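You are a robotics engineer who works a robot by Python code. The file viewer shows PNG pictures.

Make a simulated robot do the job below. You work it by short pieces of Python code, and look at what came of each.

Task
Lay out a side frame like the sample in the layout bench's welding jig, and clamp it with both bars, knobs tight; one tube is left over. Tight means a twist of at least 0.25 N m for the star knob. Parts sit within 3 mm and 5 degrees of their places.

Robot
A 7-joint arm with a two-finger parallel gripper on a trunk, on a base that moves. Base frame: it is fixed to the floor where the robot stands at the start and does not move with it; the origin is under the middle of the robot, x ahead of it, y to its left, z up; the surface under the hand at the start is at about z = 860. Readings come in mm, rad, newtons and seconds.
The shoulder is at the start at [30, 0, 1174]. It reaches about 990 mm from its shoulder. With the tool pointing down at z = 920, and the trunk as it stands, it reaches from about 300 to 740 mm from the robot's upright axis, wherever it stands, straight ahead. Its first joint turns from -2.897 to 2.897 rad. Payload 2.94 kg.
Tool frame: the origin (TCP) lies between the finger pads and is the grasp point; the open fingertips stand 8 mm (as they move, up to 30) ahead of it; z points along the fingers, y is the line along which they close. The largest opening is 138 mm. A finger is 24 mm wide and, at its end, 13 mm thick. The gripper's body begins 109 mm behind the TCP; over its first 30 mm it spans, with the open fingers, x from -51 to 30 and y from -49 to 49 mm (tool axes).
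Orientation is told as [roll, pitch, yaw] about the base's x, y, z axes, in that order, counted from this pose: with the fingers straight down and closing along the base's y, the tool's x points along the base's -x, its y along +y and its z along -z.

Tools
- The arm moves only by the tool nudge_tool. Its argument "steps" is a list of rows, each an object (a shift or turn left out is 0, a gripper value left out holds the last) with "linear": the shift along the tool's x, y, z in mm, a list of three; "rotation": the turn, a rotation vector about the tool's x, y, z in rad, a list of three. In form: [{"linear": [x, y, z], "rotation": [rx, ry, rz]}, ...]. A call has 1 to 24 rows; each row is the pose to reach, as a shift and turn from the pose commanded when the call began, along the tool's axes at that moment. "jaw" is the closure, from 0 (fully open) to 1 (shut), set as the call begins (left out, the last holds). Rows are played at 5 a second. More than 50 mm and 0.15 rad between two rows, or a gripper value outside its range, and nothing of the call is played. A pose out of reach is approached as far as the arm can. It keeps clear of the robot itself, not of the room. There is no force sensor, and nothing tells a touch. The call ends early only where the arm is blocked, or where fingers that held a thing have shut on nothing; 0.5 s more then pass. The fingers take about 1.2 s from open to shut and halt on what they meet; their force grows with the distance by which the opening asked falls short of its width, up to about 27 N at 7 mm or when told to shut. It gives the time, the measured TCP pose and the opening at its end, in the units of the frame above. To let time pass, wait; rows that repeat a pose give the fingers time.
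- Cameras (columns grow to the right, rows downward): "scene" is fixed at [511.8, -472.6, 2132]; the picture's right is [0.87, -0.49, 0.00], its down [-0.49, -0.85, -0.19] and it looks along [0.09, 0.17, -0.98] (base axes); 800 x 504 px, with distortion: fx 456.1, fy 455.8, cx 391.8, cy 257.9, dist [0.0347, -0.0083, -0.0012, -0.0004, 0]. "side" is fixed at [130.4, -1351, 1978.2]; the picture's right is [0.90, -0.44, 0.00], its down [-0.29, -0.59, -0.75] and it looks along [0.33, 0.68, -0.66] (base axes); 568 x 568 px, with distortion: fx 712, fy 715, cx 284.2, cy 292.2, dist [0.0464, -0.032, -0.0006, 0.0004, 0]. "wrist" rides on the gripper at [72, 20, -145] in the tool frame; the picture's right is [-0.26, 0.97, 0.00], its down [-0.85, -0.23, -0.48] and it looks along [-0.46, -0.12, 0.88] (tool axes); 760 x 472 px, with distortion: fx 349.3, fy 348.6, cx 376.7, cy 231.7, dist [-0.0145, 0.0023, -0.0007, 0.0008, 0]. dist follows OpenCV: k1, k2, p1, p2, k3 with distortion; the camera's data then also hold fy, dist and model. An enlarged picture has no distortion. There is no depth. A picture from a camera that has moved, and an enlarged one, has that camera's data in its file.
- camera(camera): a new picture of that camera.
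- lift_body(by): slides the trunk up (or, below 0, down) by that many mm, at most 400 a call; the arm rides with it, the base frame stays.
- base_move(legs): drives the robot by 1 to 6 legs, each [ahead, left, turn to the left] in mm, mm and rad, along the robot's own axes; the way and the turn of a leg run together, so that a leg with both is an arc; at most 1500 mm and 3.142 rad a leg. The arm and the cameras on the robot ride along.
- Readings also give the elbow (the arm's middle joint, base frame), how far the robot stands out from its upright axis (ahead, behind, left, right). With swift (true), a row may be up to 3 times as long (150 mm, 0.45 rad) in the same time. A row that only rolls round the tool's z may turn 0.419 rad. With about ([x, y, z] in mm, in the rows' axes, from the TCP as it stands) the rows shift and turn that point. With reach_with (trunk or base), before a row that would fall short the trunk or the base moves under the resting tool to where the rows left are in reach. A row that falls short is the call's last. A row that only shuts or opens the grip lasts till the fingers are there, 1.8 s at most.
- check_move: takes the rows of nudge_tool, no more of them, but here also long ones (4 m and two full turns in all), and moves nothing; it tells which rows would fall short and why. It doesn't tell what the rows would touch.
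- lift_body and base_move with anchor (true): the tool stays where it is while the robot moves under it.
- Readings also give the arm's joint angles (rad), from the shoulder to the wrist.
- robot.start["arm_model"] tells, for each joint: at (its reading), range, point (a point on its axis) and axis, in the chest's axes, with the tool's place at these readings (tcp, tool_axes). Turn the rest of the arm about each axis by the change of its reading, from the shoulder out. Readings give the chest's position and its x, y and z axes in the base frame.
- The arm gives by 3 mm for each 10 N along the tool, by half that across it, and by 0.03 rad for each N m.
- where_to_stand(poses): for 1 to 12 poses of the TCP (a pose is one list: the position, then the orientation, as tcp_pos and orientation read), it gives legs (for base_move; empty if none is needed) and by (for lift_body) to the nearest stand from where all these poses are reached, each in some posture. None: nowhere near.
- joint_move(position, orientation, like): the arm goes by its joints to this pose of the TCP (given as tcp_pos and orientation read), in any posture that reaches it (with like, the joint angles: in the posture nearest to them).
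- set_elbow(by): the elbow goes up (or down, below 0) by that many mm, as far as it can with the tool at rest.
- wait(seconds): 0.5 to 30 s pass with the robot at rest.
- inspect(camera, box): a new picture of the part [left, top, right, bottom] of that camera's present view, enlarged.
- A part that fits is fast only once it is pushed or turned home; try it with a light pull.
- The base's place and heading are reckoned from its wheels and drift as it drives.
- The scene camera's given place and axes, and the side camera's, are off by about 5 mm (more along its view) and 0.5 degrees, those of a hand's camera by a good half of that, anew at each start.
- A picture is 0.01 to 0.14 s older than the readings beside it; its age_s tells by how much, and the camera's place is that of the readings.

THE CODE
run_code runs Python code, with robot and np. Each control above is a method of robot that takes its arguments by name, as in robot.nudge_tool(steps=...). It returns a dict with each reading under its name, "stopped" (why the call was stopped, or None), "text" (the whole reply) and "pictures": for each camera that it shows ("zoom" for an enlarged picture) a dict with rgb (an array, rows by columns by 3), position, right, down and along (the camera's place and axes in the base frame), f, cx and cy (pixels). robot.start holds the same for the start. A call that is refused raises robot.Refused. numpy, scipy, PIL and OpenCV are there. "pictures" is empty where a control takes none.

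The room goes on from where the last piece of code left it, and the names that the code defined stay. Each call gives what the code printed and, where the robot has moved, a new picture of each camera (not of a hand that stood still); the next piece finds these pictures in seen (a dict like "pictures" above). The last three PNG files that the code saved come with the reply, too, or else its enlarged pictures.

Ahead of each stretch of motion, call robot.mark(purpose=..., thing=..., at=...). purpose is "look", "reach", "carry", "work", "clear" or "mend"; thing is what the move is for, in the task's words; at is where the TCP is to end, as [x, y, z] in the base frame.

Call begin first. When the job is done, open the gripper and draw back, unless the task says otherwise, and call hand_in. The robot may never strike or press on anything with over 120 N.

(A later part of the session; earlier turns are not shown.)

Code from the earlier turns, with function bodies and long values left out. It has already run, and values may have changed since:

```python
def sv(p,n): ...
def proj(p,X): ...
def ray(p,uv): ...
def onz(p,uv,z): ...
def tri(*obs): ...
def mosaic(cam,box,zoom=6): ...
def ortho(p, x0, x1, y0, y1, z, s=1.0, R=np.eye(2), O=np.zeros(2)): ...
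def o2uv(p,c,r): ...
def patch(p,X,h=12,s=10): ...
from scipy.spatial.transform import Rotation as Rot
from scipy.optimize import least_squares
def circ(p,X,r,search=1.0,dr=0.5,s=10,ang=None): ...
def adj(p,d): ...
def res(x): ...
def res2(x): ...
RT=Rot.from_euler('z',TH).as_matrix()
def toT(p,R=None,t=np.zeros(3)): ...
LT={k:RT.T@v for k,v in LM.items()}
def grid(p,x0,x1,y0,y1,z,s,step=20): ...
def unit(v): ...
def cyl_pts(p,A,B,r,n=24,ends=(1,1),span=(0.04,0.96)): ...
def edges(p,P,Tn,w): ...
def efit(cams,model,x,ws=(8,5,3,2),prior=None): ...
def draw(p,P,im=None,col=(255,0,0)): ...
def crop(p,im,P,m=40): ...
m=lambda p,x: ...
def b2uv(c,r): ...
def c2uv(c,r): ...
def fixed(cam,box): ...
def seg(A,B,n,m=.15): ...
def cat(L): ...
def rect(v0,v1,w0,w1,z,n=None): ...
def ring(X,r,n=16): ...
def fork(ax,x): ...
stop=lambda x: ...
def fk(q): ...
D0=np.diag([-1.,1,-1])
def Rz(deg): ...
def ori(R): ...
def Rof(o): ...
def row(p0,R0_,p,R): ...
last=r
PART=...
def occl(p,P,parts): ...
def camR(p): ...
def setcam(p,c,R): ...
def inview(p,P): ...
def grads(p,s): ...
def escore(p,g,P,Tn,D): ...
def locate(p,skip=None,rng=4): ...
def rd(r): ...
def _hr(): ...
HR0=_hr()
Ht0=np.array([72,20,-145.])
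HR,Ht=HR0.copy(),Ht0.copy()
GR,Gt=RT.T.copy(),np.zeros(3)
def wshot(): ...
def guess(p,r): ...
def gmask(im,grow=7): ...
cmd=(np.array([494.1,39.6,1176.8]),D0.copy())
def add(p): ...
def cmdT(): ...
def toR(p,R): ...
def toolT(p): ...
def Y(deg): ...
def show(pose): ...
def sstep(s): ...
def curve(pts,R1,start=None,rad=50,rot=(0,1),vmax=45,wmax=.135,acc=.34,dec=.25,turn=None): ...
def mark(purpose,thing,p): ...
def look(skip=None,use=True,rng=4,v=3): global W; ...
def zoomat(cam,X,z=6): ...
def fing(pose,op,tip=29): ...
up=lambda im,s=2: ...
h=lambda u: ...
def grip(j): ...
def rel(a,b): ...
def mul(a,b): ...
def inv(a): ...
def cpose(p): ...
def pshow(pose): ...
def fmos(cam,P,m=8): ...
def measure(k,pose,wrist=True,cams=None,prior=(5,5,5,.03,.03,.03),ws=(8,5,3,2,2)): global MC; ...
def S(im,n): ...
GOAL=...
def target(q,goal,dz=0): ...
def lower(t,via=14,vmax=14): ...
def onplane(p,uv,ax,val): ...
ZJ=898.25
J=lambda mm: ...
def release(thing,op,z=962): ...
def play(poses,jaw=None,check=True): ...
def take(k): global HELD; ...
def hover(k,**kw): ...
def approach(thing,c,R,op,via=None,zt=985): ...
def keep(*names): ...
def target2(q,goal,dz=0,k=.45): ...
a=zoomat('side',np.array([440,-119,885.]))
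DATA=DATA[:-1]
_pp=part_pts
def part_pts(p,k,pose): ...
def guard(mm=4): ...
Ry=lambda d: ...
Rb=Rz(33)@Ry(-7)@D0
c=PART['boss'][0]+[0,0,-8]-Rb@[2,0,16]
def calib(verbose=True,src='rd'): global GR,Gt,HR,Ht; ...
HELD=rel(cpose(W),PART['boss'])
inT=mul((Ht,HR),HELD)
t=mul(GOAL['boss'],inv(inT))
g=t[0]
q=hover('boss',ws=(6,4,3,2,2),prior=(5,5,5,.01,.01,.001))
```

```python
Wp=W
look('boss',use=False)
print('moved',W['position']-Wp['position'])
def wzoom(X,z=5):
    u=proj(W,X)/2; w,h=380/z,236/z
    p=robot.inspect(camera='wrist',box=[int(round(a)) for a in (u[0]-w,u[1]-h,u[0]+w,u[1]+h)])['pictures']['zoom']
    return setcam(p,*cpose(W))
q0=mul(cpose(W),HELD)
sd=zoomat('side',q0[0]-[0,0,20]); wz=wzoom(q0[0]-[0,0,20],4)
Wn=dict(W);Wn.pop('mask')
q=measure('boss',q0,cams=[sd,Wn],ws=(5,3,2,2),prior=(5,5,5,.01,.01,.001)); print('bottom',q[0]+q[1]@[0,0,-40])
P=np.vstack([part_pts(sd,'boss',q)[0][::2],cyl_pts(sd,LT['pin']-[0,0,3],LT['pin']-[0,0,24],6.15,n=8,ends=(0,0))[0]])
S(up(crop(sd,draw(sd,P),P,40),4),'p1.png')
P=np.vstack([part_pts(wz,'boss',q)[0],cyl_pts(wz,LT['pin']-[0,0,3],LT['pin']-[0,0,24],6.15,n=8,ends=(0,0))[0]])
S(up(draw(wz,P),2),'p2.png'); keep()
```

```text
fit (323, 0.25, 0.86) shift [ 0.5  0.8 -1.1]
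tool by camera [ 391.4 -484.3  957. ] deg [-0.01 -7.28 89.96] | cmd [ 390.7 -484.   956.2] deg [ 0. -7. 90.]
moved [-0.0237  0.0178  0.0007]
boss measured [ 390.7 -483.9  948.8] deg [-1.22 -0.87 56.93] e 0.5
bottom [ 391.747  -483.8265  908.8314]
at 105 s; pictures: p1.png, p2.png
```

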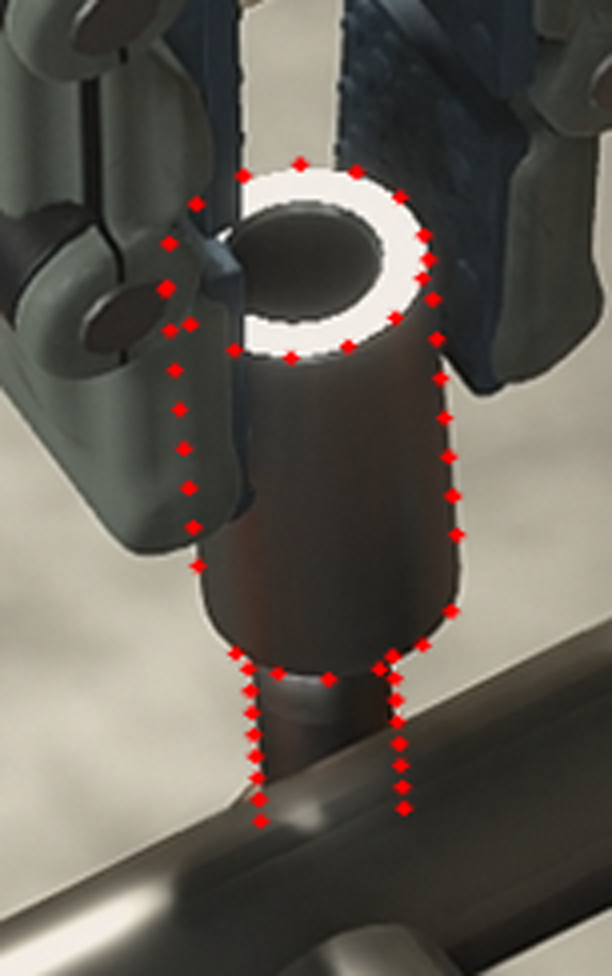

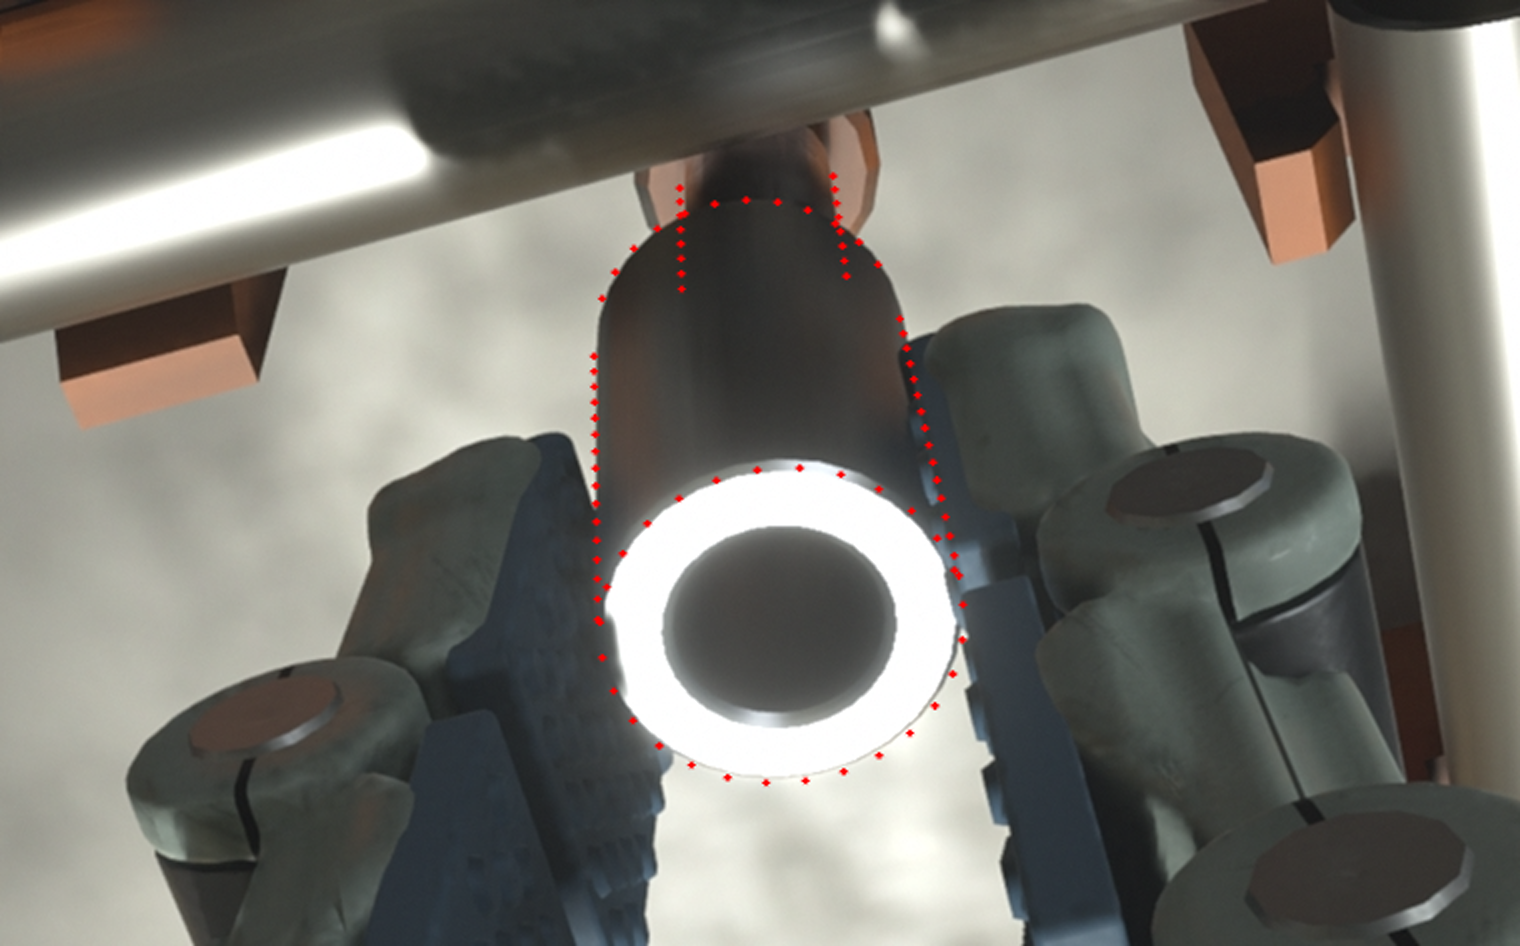

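```python
p,R=cmdT(); t=p+[-1.0,.3,-30.6]
play([(t+[0,0,z],R) for z in (28.5,25.5,22,16,9,3,0)])
look('boss',use=False); print(pshow(mul(cpose(W),HELD)))
sd=zoomat('side',GOAL['boss'][0]-[0,0,20]); Wn=dict(W);Wn.pop('mask')
q=measure('boss',mul(cpose(W),HELD),cams=[sd,Wn],ws=(5,3,2,2),prior=(5,5,5,.01,.01,.001)); keep('m.png')
```

```text
t 106.9 rows 7 T [ 390.1 -483.8  927. ] deg [-0.09 -7.32 89.91] err [ 0.5 -0.1  1.4] [ 5. -2. -2.] open 21.8 q [0.75, 0.463, 0.065, 2.142, 0.094, 0.637, -2.489] chest 1174.1
fit (228, 0.24, 0.86) shift [-0.  -0.2 -0.1]
tool by camera [ 389.8 -483.7  927. ] deg [ 0.01 -7.4  89.95] | cmd [ 389.7 -483.7  925.6] deg [ 0. -7. 90.]
[ 389.6 -483.3  919. ] deg [-0.51 -0.42 56.91]
boss measured [ 389.4 -482.9  918. ] deg [-1.62  1.21 56.91] e 0.5
at 107 s; pictures: scene, wrist, side, m.png
```

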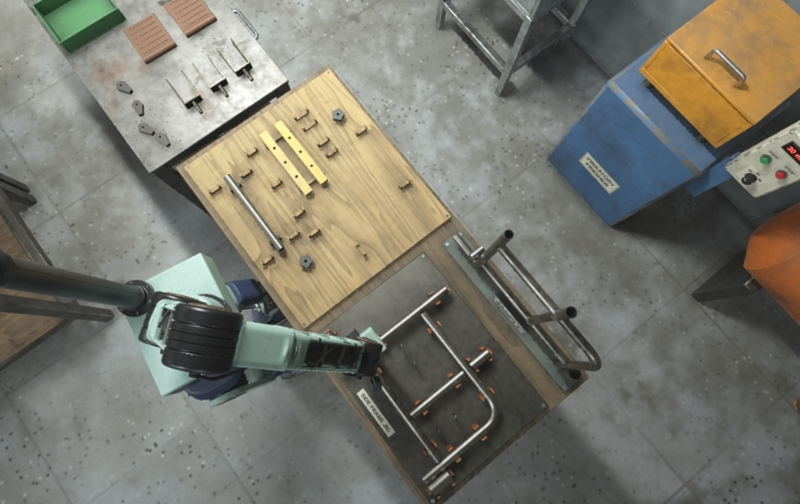

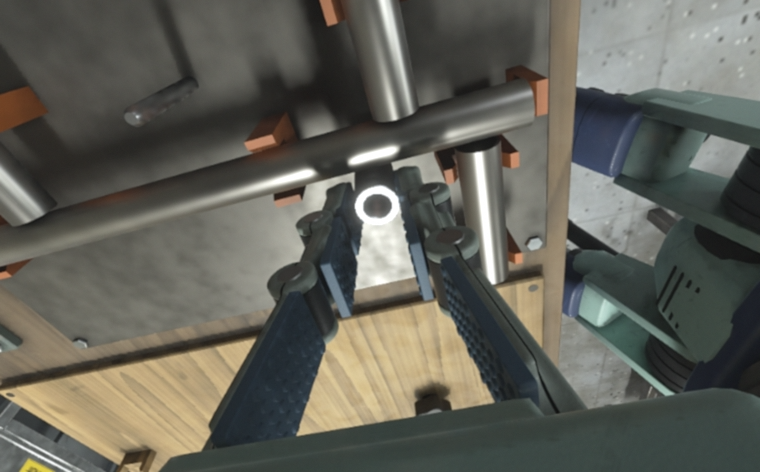

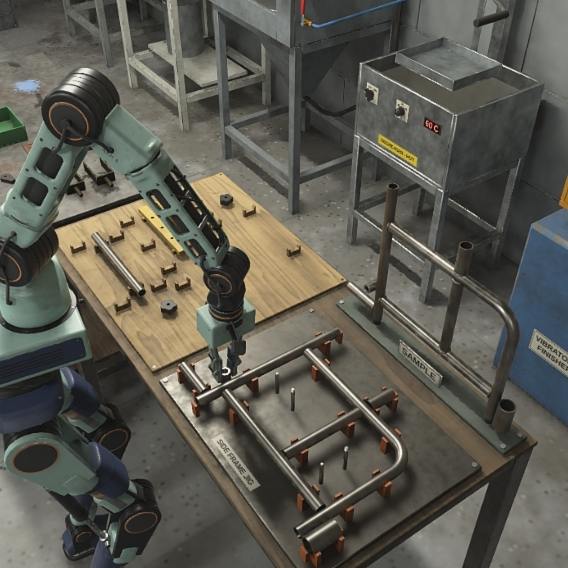

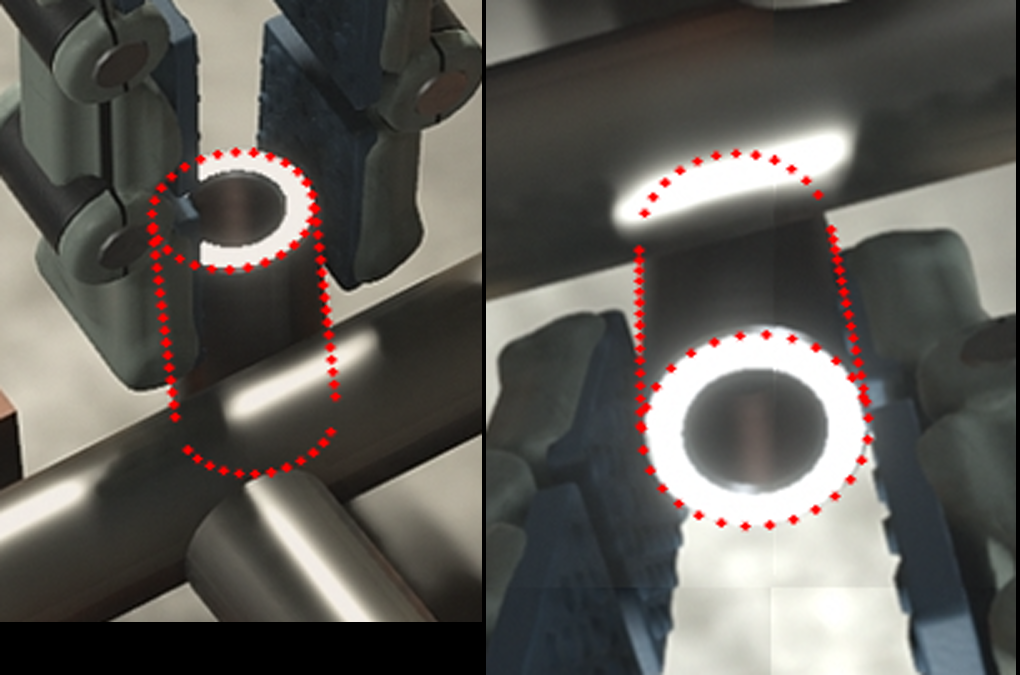

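```python
PART['boss']=(GOAL['boss'][0].copy(),np.eye(3))
release('axle boss',38,z=972)
c=PART['bar1'][0]+[0,0.5,8]
approach('first clamp bar',c,Y(90),None,via=(470,-270),zt=985); guard()
look()
for k in ('boss','lever','post','rail','brace','socket','caster','L'): PART[k]=measure(k,PART[k],wrist=False,ws=(4,3,2,2))
P=np.array([[285,-385,866],[685,-385,866],[685,-915,866],[285,-915,866]])
sc=fmos('scene',P); S(grid(sc,285,690,-920,-380,ZJ,3,20),'p1.png'); keep()
```

```text
t 107.6 rows 1 T [ 390.1 -483.8  927. ] deg [-0.09 -7.32 89.91] err [ 0.5 -0.1  1.4] [ 5. -2. -2.] open 38.1 q [0.75, 0.463, 0.065, 2.142, 0.094, 0.637, -2.489] chest 1174.1
t 108.7 rows 3 T [ 389.3 -483.   972.7] deg [-0.09 -7.32 89.91] err [-0.4  0.6  0.7] [ 5. -2. -2.] open 38.1 q [0.75, 0.354, 0.068, 2.126, 0.089, 0.759, -2.473] chest 1174.1
16
t 112.2 rows 16 T [528.2  68.5 894.4] deg [ 0.37 -0.04 89.79] err [-0.  -0.7 -0.9] [ 1.  7. -4.] open 38.1 q [-0.571, 0.717, 0.255, 1.787, -0.262, 0.677, -0.744] chest 1174.1
fit (362, 0.25, 0.94) shift [ 0.3 -0.2  1.9]
G [ 0.039  -1.731  -2.591  -0.0003 -0.0005 -0.0013] H [-5.4188 -2.2425  0.6506 -0.0035  0.0039 -0.0031] res [ 0.3 -0.2  1.8 -1.   1.1 -1.4]
tool by camera [528.4  68.1 896.2] deg [ 0.43  0.02 89.71] | cmd [528.3  69.2 895.3] deg [-0. -0. 90.]
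boss measured [ 389.7 -483.7  917.9] deg [-0.32 -0.19 -0.01] e 0.24
lever measured [ 335.1 -448.4  898.3] deg [-0.51 -0.   -0.05] e 0.21
post measured [ 486.5 -506.2  898.1] deg [  0.06   0.   -89.99] e 0.25
rail measured [ 369.9 -676.2  898.6] deg [ 0.17  0.   -0.09] e 0.24
brace measured [ 469.4 -706.9  898.1] deg [  0.08  -0.   -90.01] e 0.24
socket measured [ 612.6 -706.1  898.3] deg [ -0.11   0.   -90.01] e 0.26
caster measured [ 339.7 -876.   898.2] deg [ -0.08   0.   -89.91] e 0.23
L measured [ 570.4 -846.8  898. ] deg [0.08 0.06 0.07] e 0.23
at 112 s; pictures: scene, wrist, side, p1.png
```

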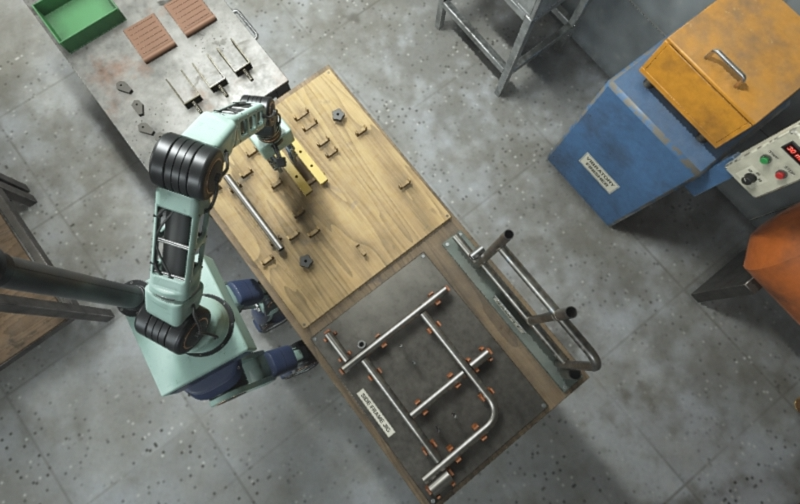

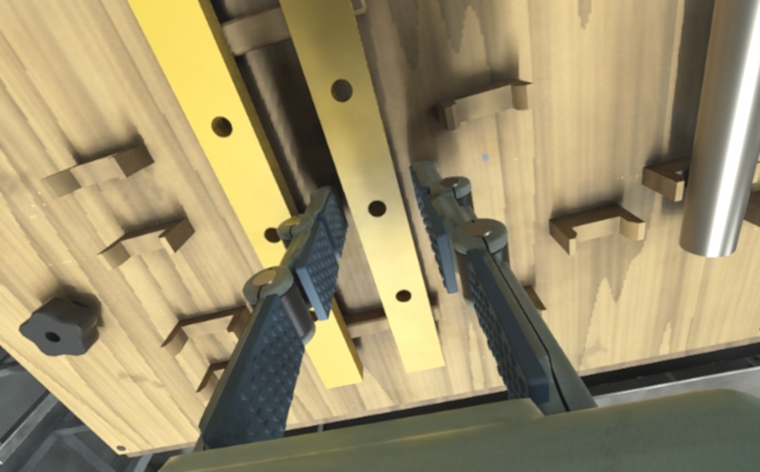

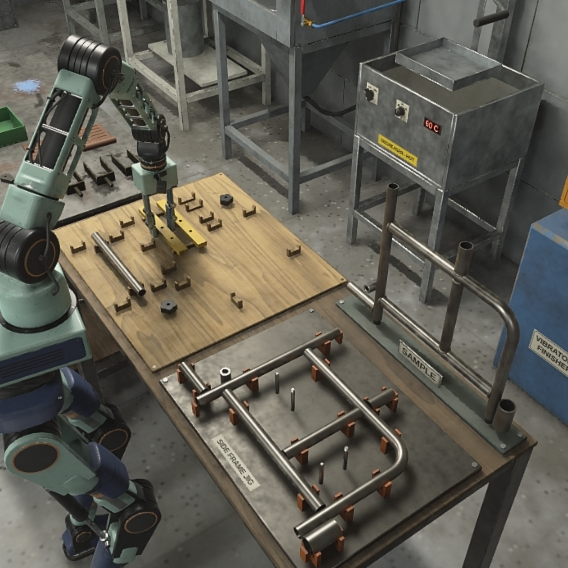

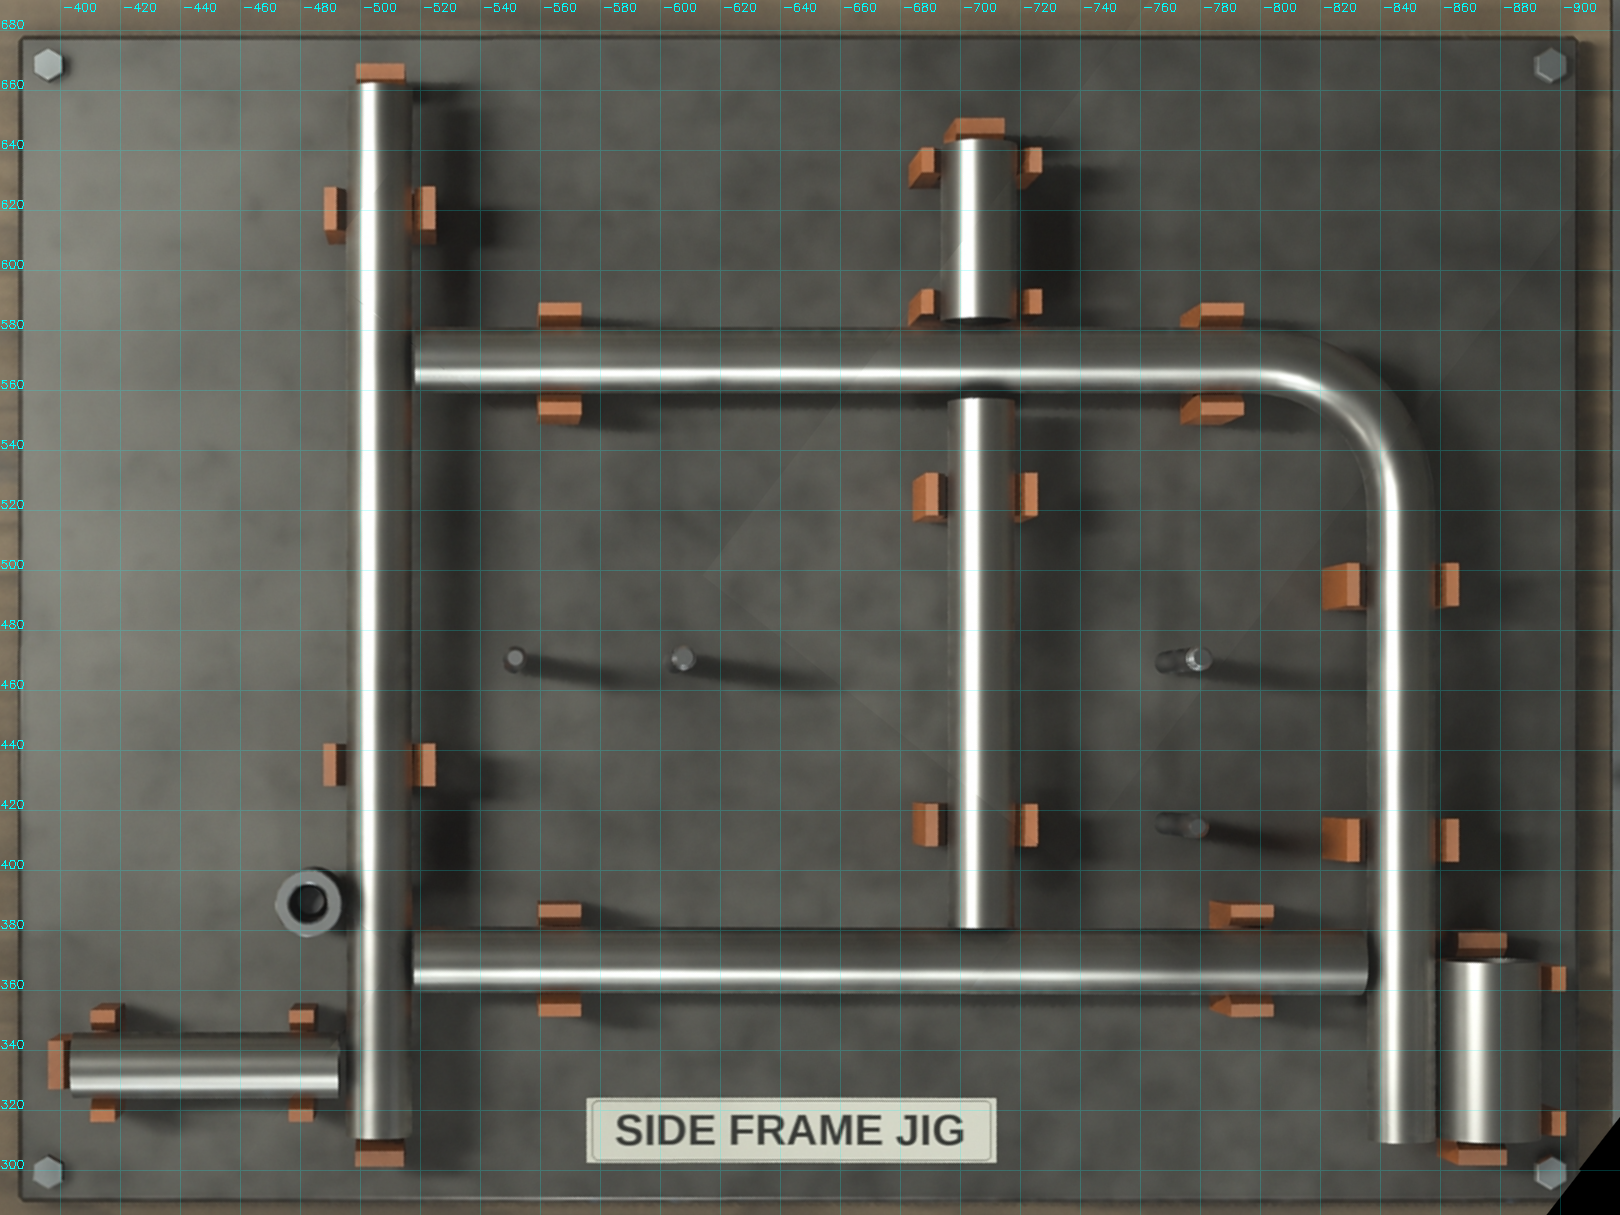

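```python
def inhand(k,pr=(5,5,5,.01,.01,.01)):
    global HELD
    Wn=dict(W); q=measure(k,mul(cpose(W),HELD),cams=[Wn],ws=(6,4,3,2,2),prior=pr); HELD=rel(cpose(W),q); return q
take('bar1'); inhand('bar1')
t=mul(GOAL['bar1'],inv(mul((Ht,HR),HELD))); print(show(t)); g=t[0]
mark('carry','first clamp bar',g)
play(curve([[c[0],c[1],988],[g[0],g[1],992],g+[.5,.5,24]],t[1],rad=[(50,50),(55,24)],vmax=48,dec=.17))
q=hover('bar1',ws=(6,4,3,2,2)); 
```

```text
t 113.0 rows 1 T [528.   68.9 894.8] deg [-0.09  0.19 89.62] err [-0.3 -0.2 -0.6] [-3. -1. -7.] open 25.4 q [-0.581, 0.714, 0.248, 1.791, -0.267, 0.672, -0.733] chest 1174.1
fit (277, 0.25, 0.93) shift [ 0.3 -0.2  1.6]
G [ 0.114  -1.6717 -2.5441 -0.0002 -0.0006 -0.0013] H [-5.4019 -2.2411  0.6506 -0.0035  0.004  -0.0032] res [ 0.2 -0.2  1.6 -1.2  0.2  2.4]
tool by camera [528.1  68.6 896.3] deg [-0.08  0.25 89.76] | cmd [528.3  69.2 895.4] deg [-0. -0. 90.]
in tool [-0.1 -0.1  9.1]
bar1 measured [527.6  68.4 887.7] deg [-0.22 -0.   -0.14] e 0.24
[ 470.7 -606.2  929.9] deg [-0.07  0.04 89.9 ]
t 117.3 rows 20 T [ 471.4 -604.6  952.3] deg [ 0.08  0.01 89.67] err [ 0.2  1.1 -1.6] [ 0.  3. -4.] open 25.4 q [0.733, 0.637, 0.061, 1.691, -0.051, 0.815, -2.365] chest 1174.3
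fit (476, 0.25, 0.9) shift [ 0.1 -1.4  2.4]
G [ 0.0771 -1.7836 -2.4788 -0.0003 -0.0005 -0.0013] H [-5.3544 -2.2185  0.6506 -0.0036  0.0039 -0.0032] res [ 0.1 -1.3  2.3  1.5  0.7  1.3]
tool by camera [ 471.3 -605.8  954.8] deg [ 0.13 -0.07 89.75] | cmd [ 471.2 -605.8  953.9] deg [-0.07  0.04 89.9 ]
expected [ 470.8 -606.   946.2] deg [ 0.11  0.2  -0.15]
bar1 measured [ 470.9 -605.9  945.4] deg [ 0.48  0.31 -0.08] e 0.47
at 117 s; pictures: scene, wrist, side, w.png, m.png
```

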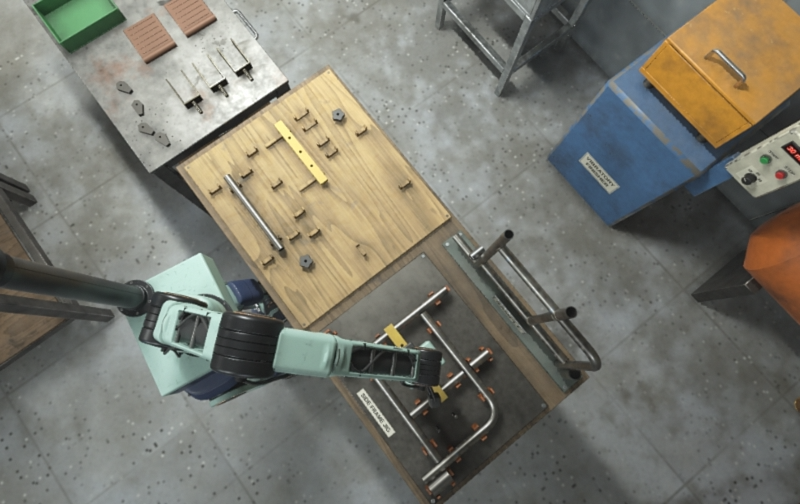

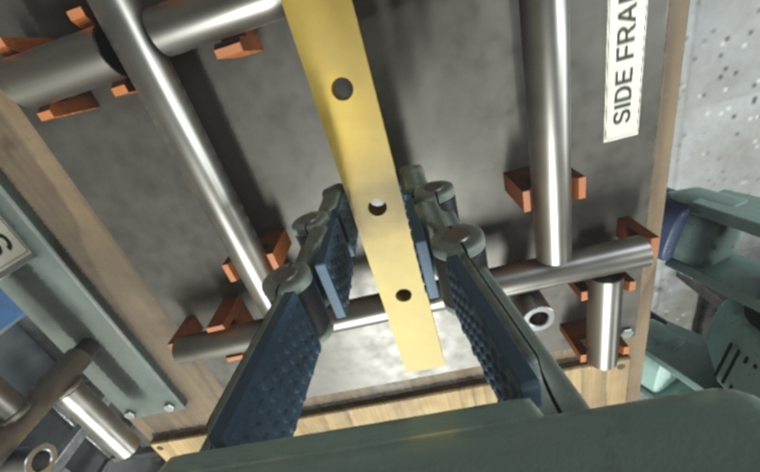

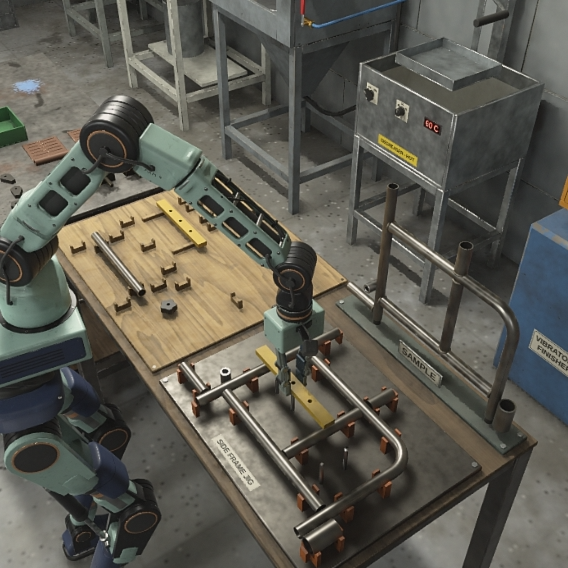

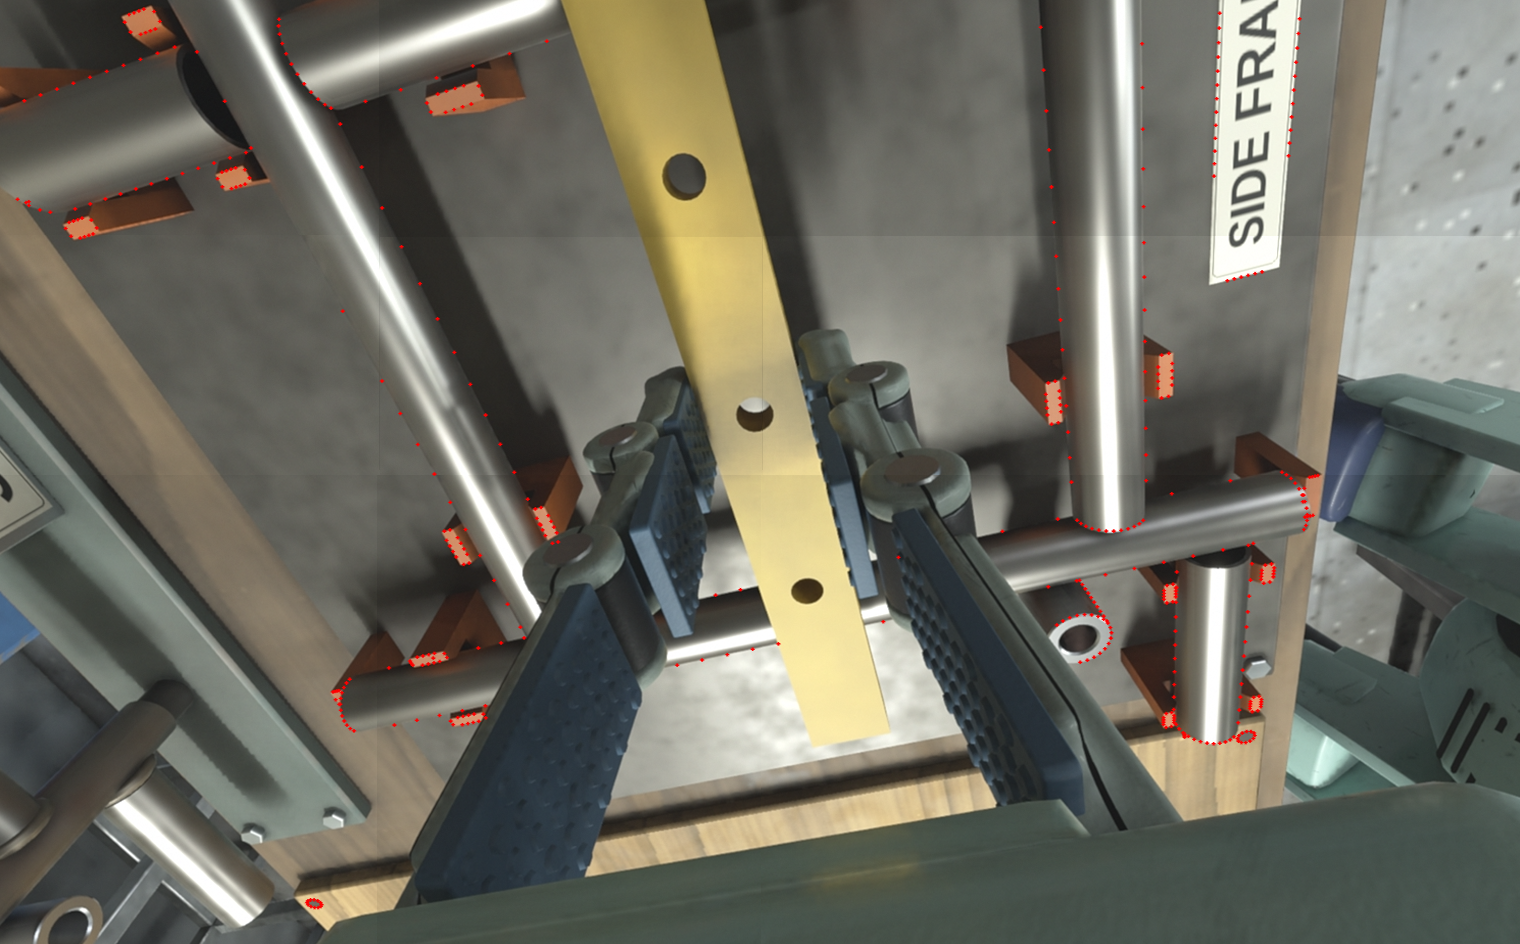

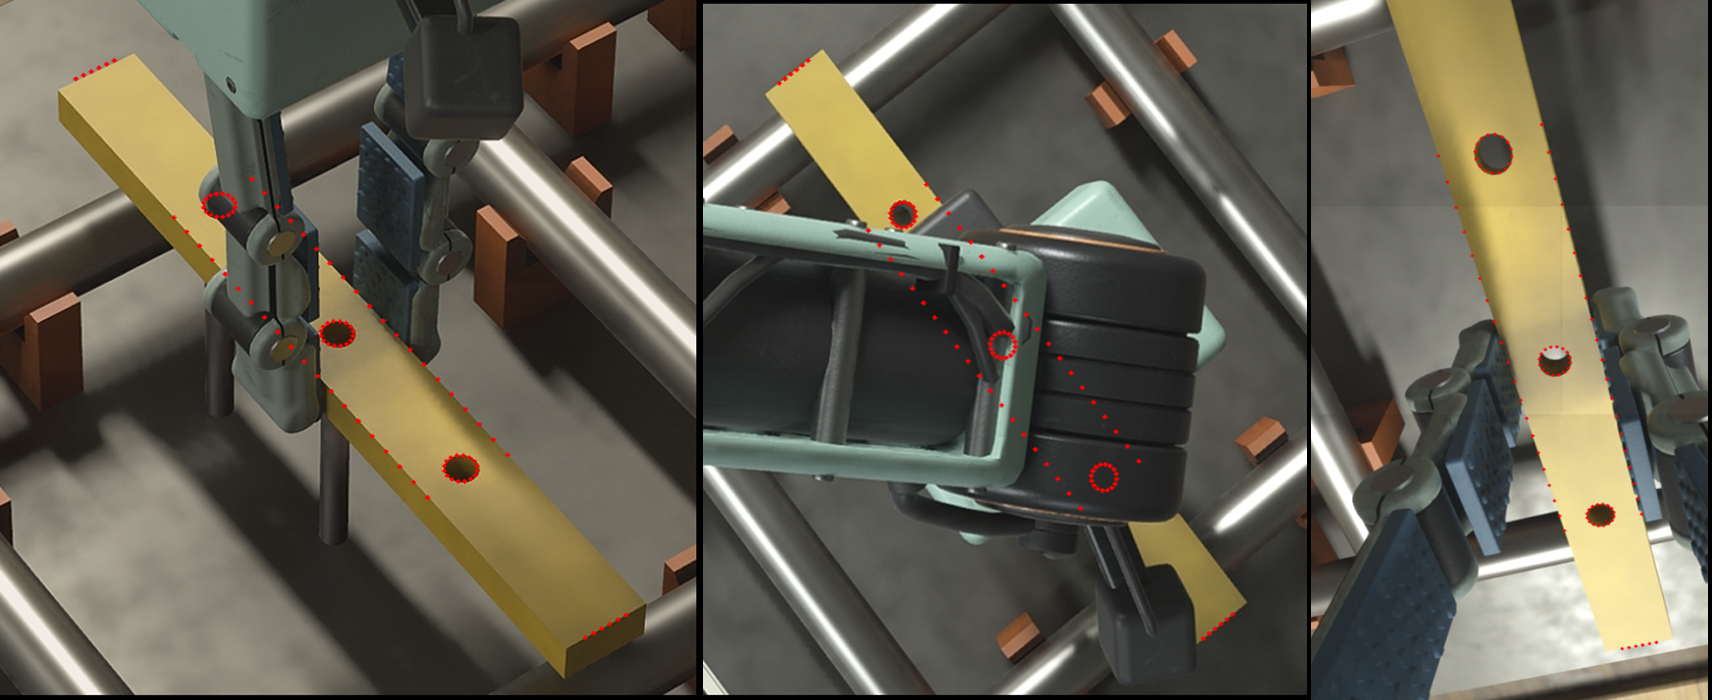

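```python
look('bar1',use=False); q=measure('bar1',q,wrist=False,ws=(4,3,2,2))
t=target(q,GOAL['bar1'],-.4); print(show(t))
assert np.linalg.norm((t[0]-cmdT()[0])[:2])<2
play([(t[0]+[0,0,z],t[1]) for z in (22.5,20,17.5,15,12,8,3.5,0)])
q=hover('bar1',ws=(6,4,3,2,2)); keep('m.png')
```

```text
fit (476, 0.25, 0.89) shift [ 0.1 -1.3  2.3]
tool by camera [ 471.3 -605.8  954.8] deg [ 0.12 -0.07 89.75] | cmd [ 471.2 -605.8  953.9] deg [-0.07  0.04 89.9 ]
bar1 measured [ 471.2 -605.9  944.9] deg [ 0.27  0.46 -0.01] e 0.27
[ 470.2 -606.4  929.9] deg [-0.53  0.31 89.91]
t 119.3 rows 8 T [ 468.9 -607.1  931. ] deg [-0.31  0.3  89.73] err [-1.2 -0.8  1.2] [ 0.  4. -3.] open 25.4 q [0.737, 0.674, 0.061, 1.707, -0.054, 0.756, -2.365] chest 1174.4
fit (449, 0.25, 0.83) shift [ 1.6  0.2 -0.5]
G [ 0.0412 -1.738  -2.4905 -0.0003 -0.0005 -0.0011] H [-5.3017 -2.2806  0.6506 -0.0035  0.0039 -0.0031] res [ 1.4  0.2 -0.5 -0.3  0.1  0.6]
tool by camera [ 470.4 -606.9  930.5] deg [-0.31  0.32 89.77] | cmd [ 470.2 -606.3  929.8] deg [-0.53  0.31 89.92]
expected [ 470.  -607.3  921.9] deg [-0.28 -0.23 -0.13]
bar1 measured [ 470.1 -607.2  921.4] deg [-0.08 -0.24 -0.08] e 0.48
at 119 s; pictures: scene, wrist, side, m.png
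```

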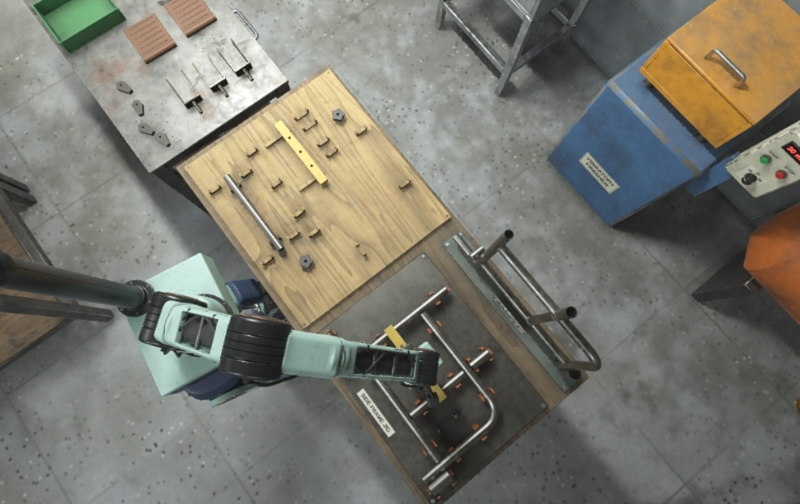

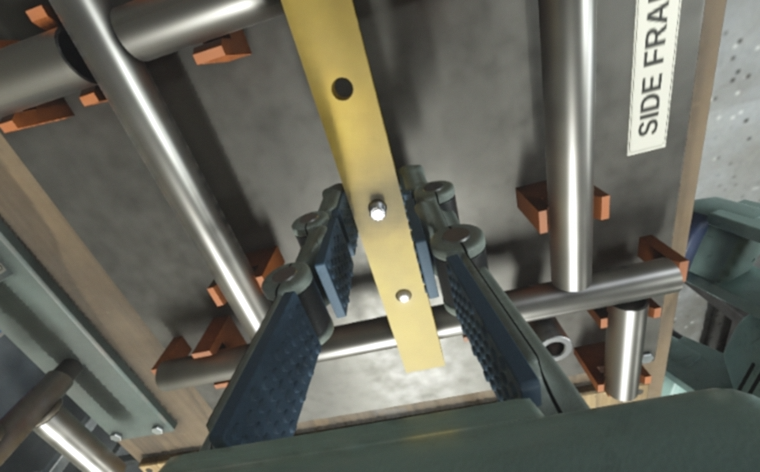

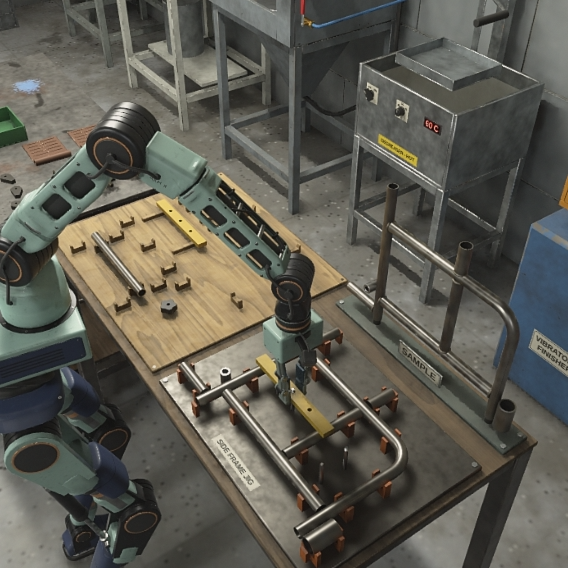

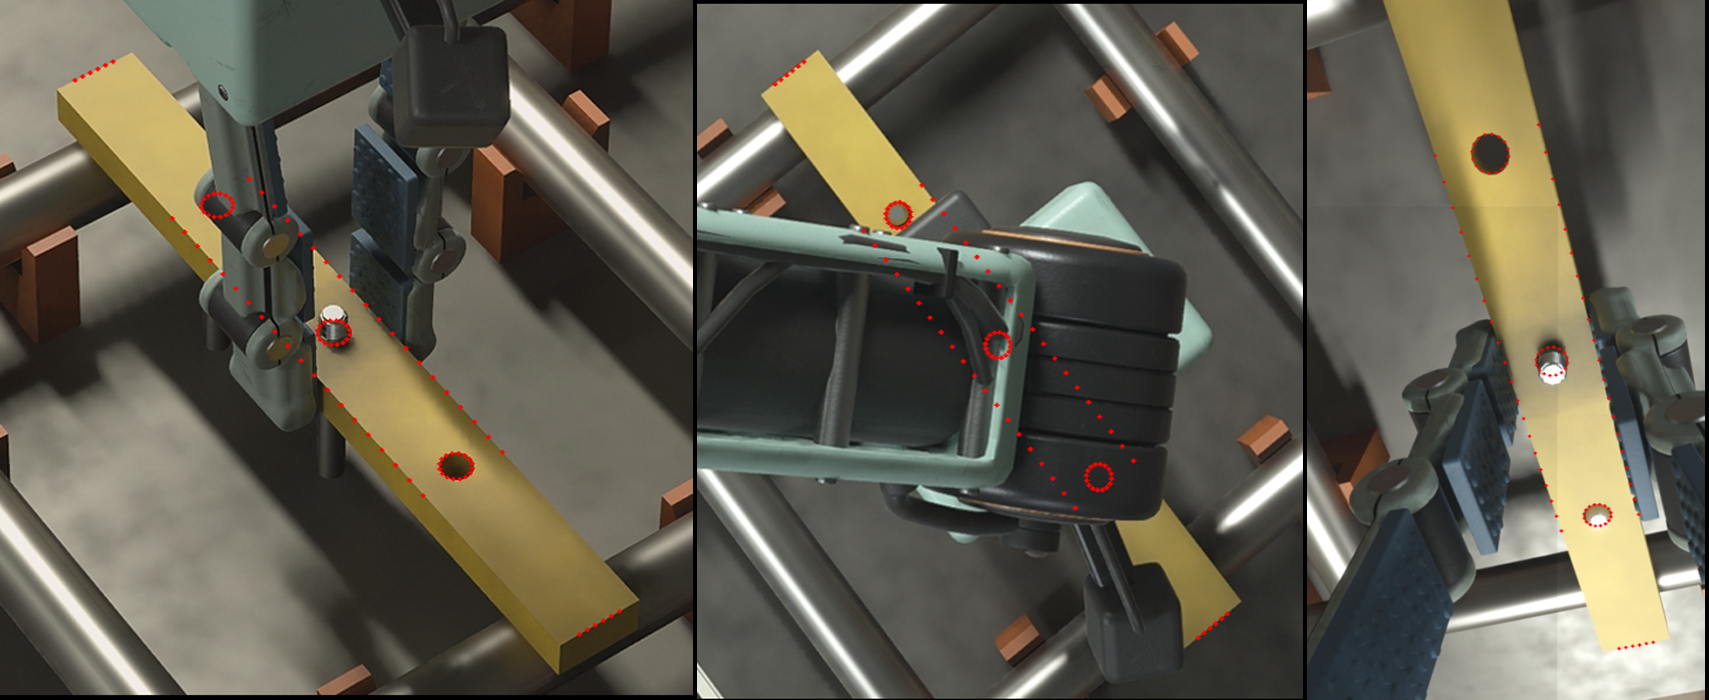

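```python
release('first clamp bar',42,z=972)
c=PART['bar2'][0]+[0,0.5,8]
approach('second clamp bar',c,Y(90),None,zt=985); guard()
PART['bar1']=measure('bar1',GOAL['bar1'],wrist=False,ws=(4,3,2,2))
take('bar2'); inhand('bar2')
t=mul(GOAL['bar2'],inv(mul((Ht,HR),HELD))); print(show(t)); g=t[0]
mark('carry','second clamp bar',g)
rows=curve([[c[0],c[1],988],[g[0],g[1],992],g+[.5,.3,24]],t[1],rad=[(50,50),(55,24)],vmax=49.5,acc=.45,dec=.17,rot=(.1,.86)); print(len(rows))
play(rows)
q=hover('bar2',ws=(6,4,3,2,2)); q2=measure('bar2',q,cams=MC[:2],ws=(4,3,2,2)); keep('m.png')
```

```text
t 119.9 rows 1 T [ 469.1 -607.1  931. ] deg [-0.31  0.3  89.74] err [-1.2 -0.8  1.2] [ 0.  4. -3.] open 41.5 q [0.738, 0.674, 0.061, 1.707, -0.054, 0.756, -2.365] chest 1174.3
t 120.8 rows 2 T [ 470.5 -607.8  972. ] deg [-0.31  0.3  89.63] err [ 0.2 -1.5 -0. ] [ 0.  4. -5.] open 41.5 q [0.744, 0.602, 0.07, 1.693, -0.052, 0.841, -2.367] chest 1174.3
19
t 125.0 rows 19 T [582.9  69.4 896.1] deg [-0.09 -0.1  89.74] err [0.6 0.3 0.8] [ 2. -1. -5.] open 41.5 q [-0.567, 0.798, 0.202, 1.604, -0.209, 0.759, -0.852] chest 1172.6
bar1 measured [ 470.1 -607.2  921.4] deg [-0.05  0.48 -0.1 ] e 0.24
t 125.7 rows 1 T [583.2  69.3 895.9] deg [-0.09 -0.1  89.74] err [0.9 0.1 0.6] [ 2. -1. -5.] open 25.2 q [-0.567, 0.798, 0.202, 1.604, -0.211, 0.757, -0.852] chest 1172.6
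fit (165, 0.23, 0.98) shift [0.5 0.1 0.5]
G [ 0.1009 -1.6491 -2.4613 -0.0002 -0.0005 -0.0012] H [-5.2928 -2.2946  0.6506 -0.0035  0.004  -0.0032] res [ 0.5  0.1  0.5  0.5 -0.9  0.5]
tool by camera [583.8  69.5 896.4] deg [-0.14 -0.13 89.77] | cmd [582.3  69.2 895.3] deg [-0. -0. 90.]
in tool [0.8 1.5 9.2]
bar2 measured [583.4  68.5 887.6] deg [-0.08 -0.04 -0.09] e 0.23
[ 471.2 -774.9  930.1] deg [-0.09 -0.21 -0.14]
23
t 130.6 rows 23 T [ 471.5 -776.   954.9] deg [-0.13 -0.26  0.07] err [-0.1 -1.3  0.9] [-1. -1.  4.] open 25.2 q [0.754, 1.007, -0.232, 1.0, 0.216, 1.15, -1.117] chest 1174.9
fit (315, 0.22, 0.93) shift [-0.6  0.4  0.2]
G [ 0.1071 -1.654  -2.4688 -0.0003 -0.0005 -0.0012] H [-5.2473 -2.2954  0.6506 -0.0035  0.0039 -0.0032] res [-0.5  0.4  0.2 -0.9 -0.7 -0.8]
tool by camera [ 471.1 -775.7  955.2] deg [-0.18 -0.3   0.02] | cmd [ 471.7 -774.6  954.1] deg [-0.1  -0.21 -0.15]
expected [ 470.1 -775.3  946.4] deg [  0.09  -0.09 -89.83]
bar2 measured [ 470.3 -775.5  945.7] deg [  0.25  -0.39 -89.81] e 0.46
bar2 measured [ 470.2 -775.6  945.7] deg [  0.06  -0.26 -89.7 ] e 0.33
at 131 s; pictures: scene, wrist, side, m.png
```

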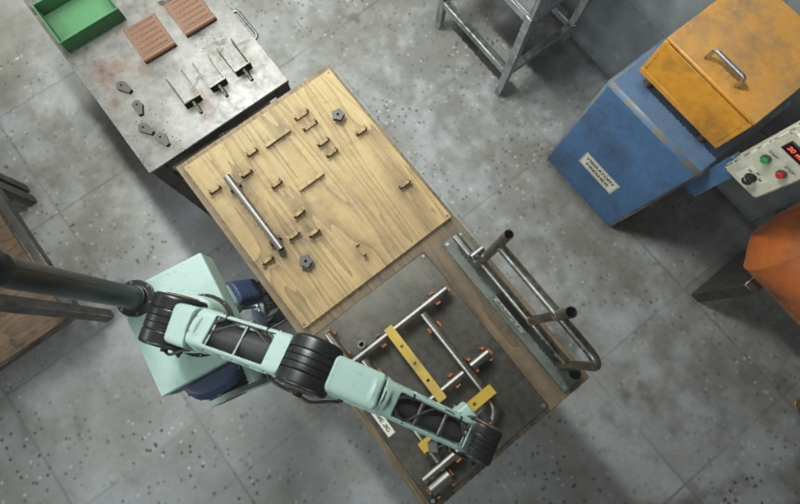

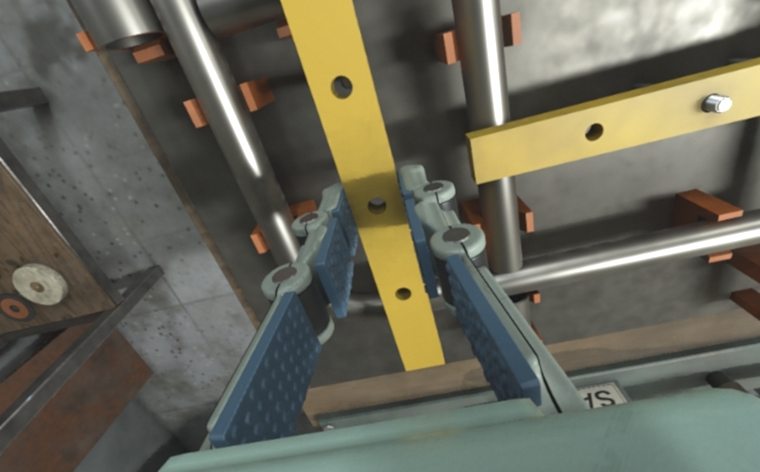

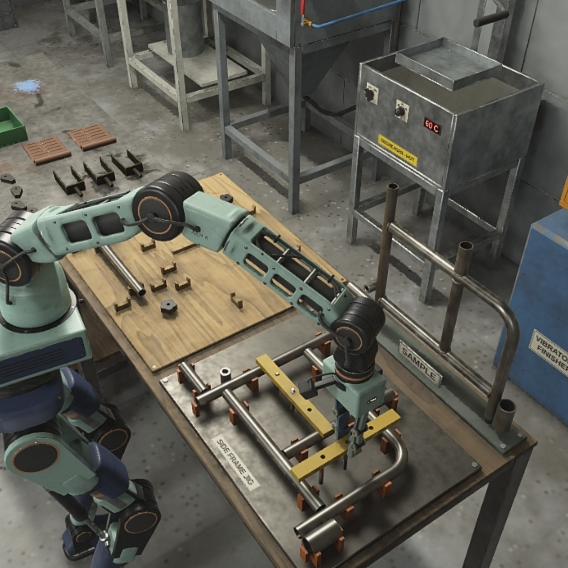

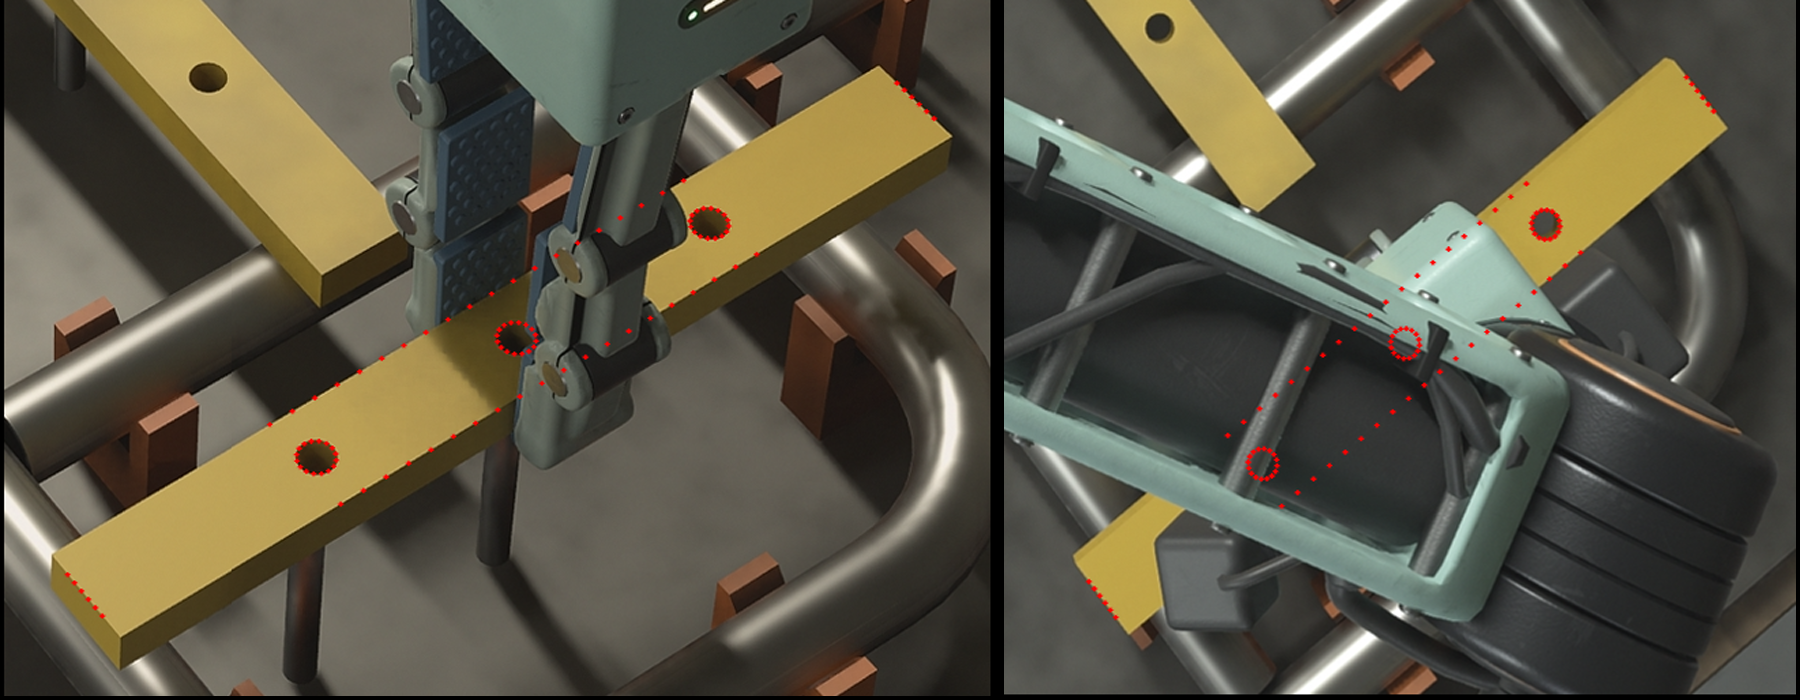

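```python
t=target(q2,GOAL['bar2'],-.4); print(show(t))
play([(t[0]+[0,0,z],t[1]) for z in (23,20.5,18,15,12,8,3.5,0)])
q=hover('bar2',ws=(6,4,3,2,2)); keep('m.png')
```

```text
[ 471.7 -773.6  929.2] deg [ 0.16 -0.14 -0.44]
t 132.5 rows 8 T [ 472.4 -774.4  930.7] deg [ 0.21 -0.03 -0.39] err [ 0.7 -0.8  1.5] [1. 2. 1.] open 25.2 q [0.754, 1.04, -0.229, 1.005, 0.22, 1.119, -1.11] chest 1175.0
fit (305, 0.24, 0.93) shift [-1.   0.3 -0.2]
G [-0.0216 -1.5575 -2.4189 -0.0003 -0.0004 -0.0012] H [-5.1956 -2.3132  0.6506 -0.0034  0.0039 -0.0032] res [-0.9  0.3 -0.2 -1.6  0.9 -0.5]
tool by camera [ 471.2 -774.3  930.4] deg [ 0.12  0.03 -0.42] | cmd [ 471.6 -773.5  929.2] deg [ 0.17 -0.14 -0.45]
expected [ 470.1 -773.9  921.6] deg [ -0.24   0.21 -90.28]
bar2 measured [ 470.4 -774.   921.1] deg [ -0.03  -0.03 -90.23] e 0.32
at 133 s; pictures: scene, wrist, side, m.png
```

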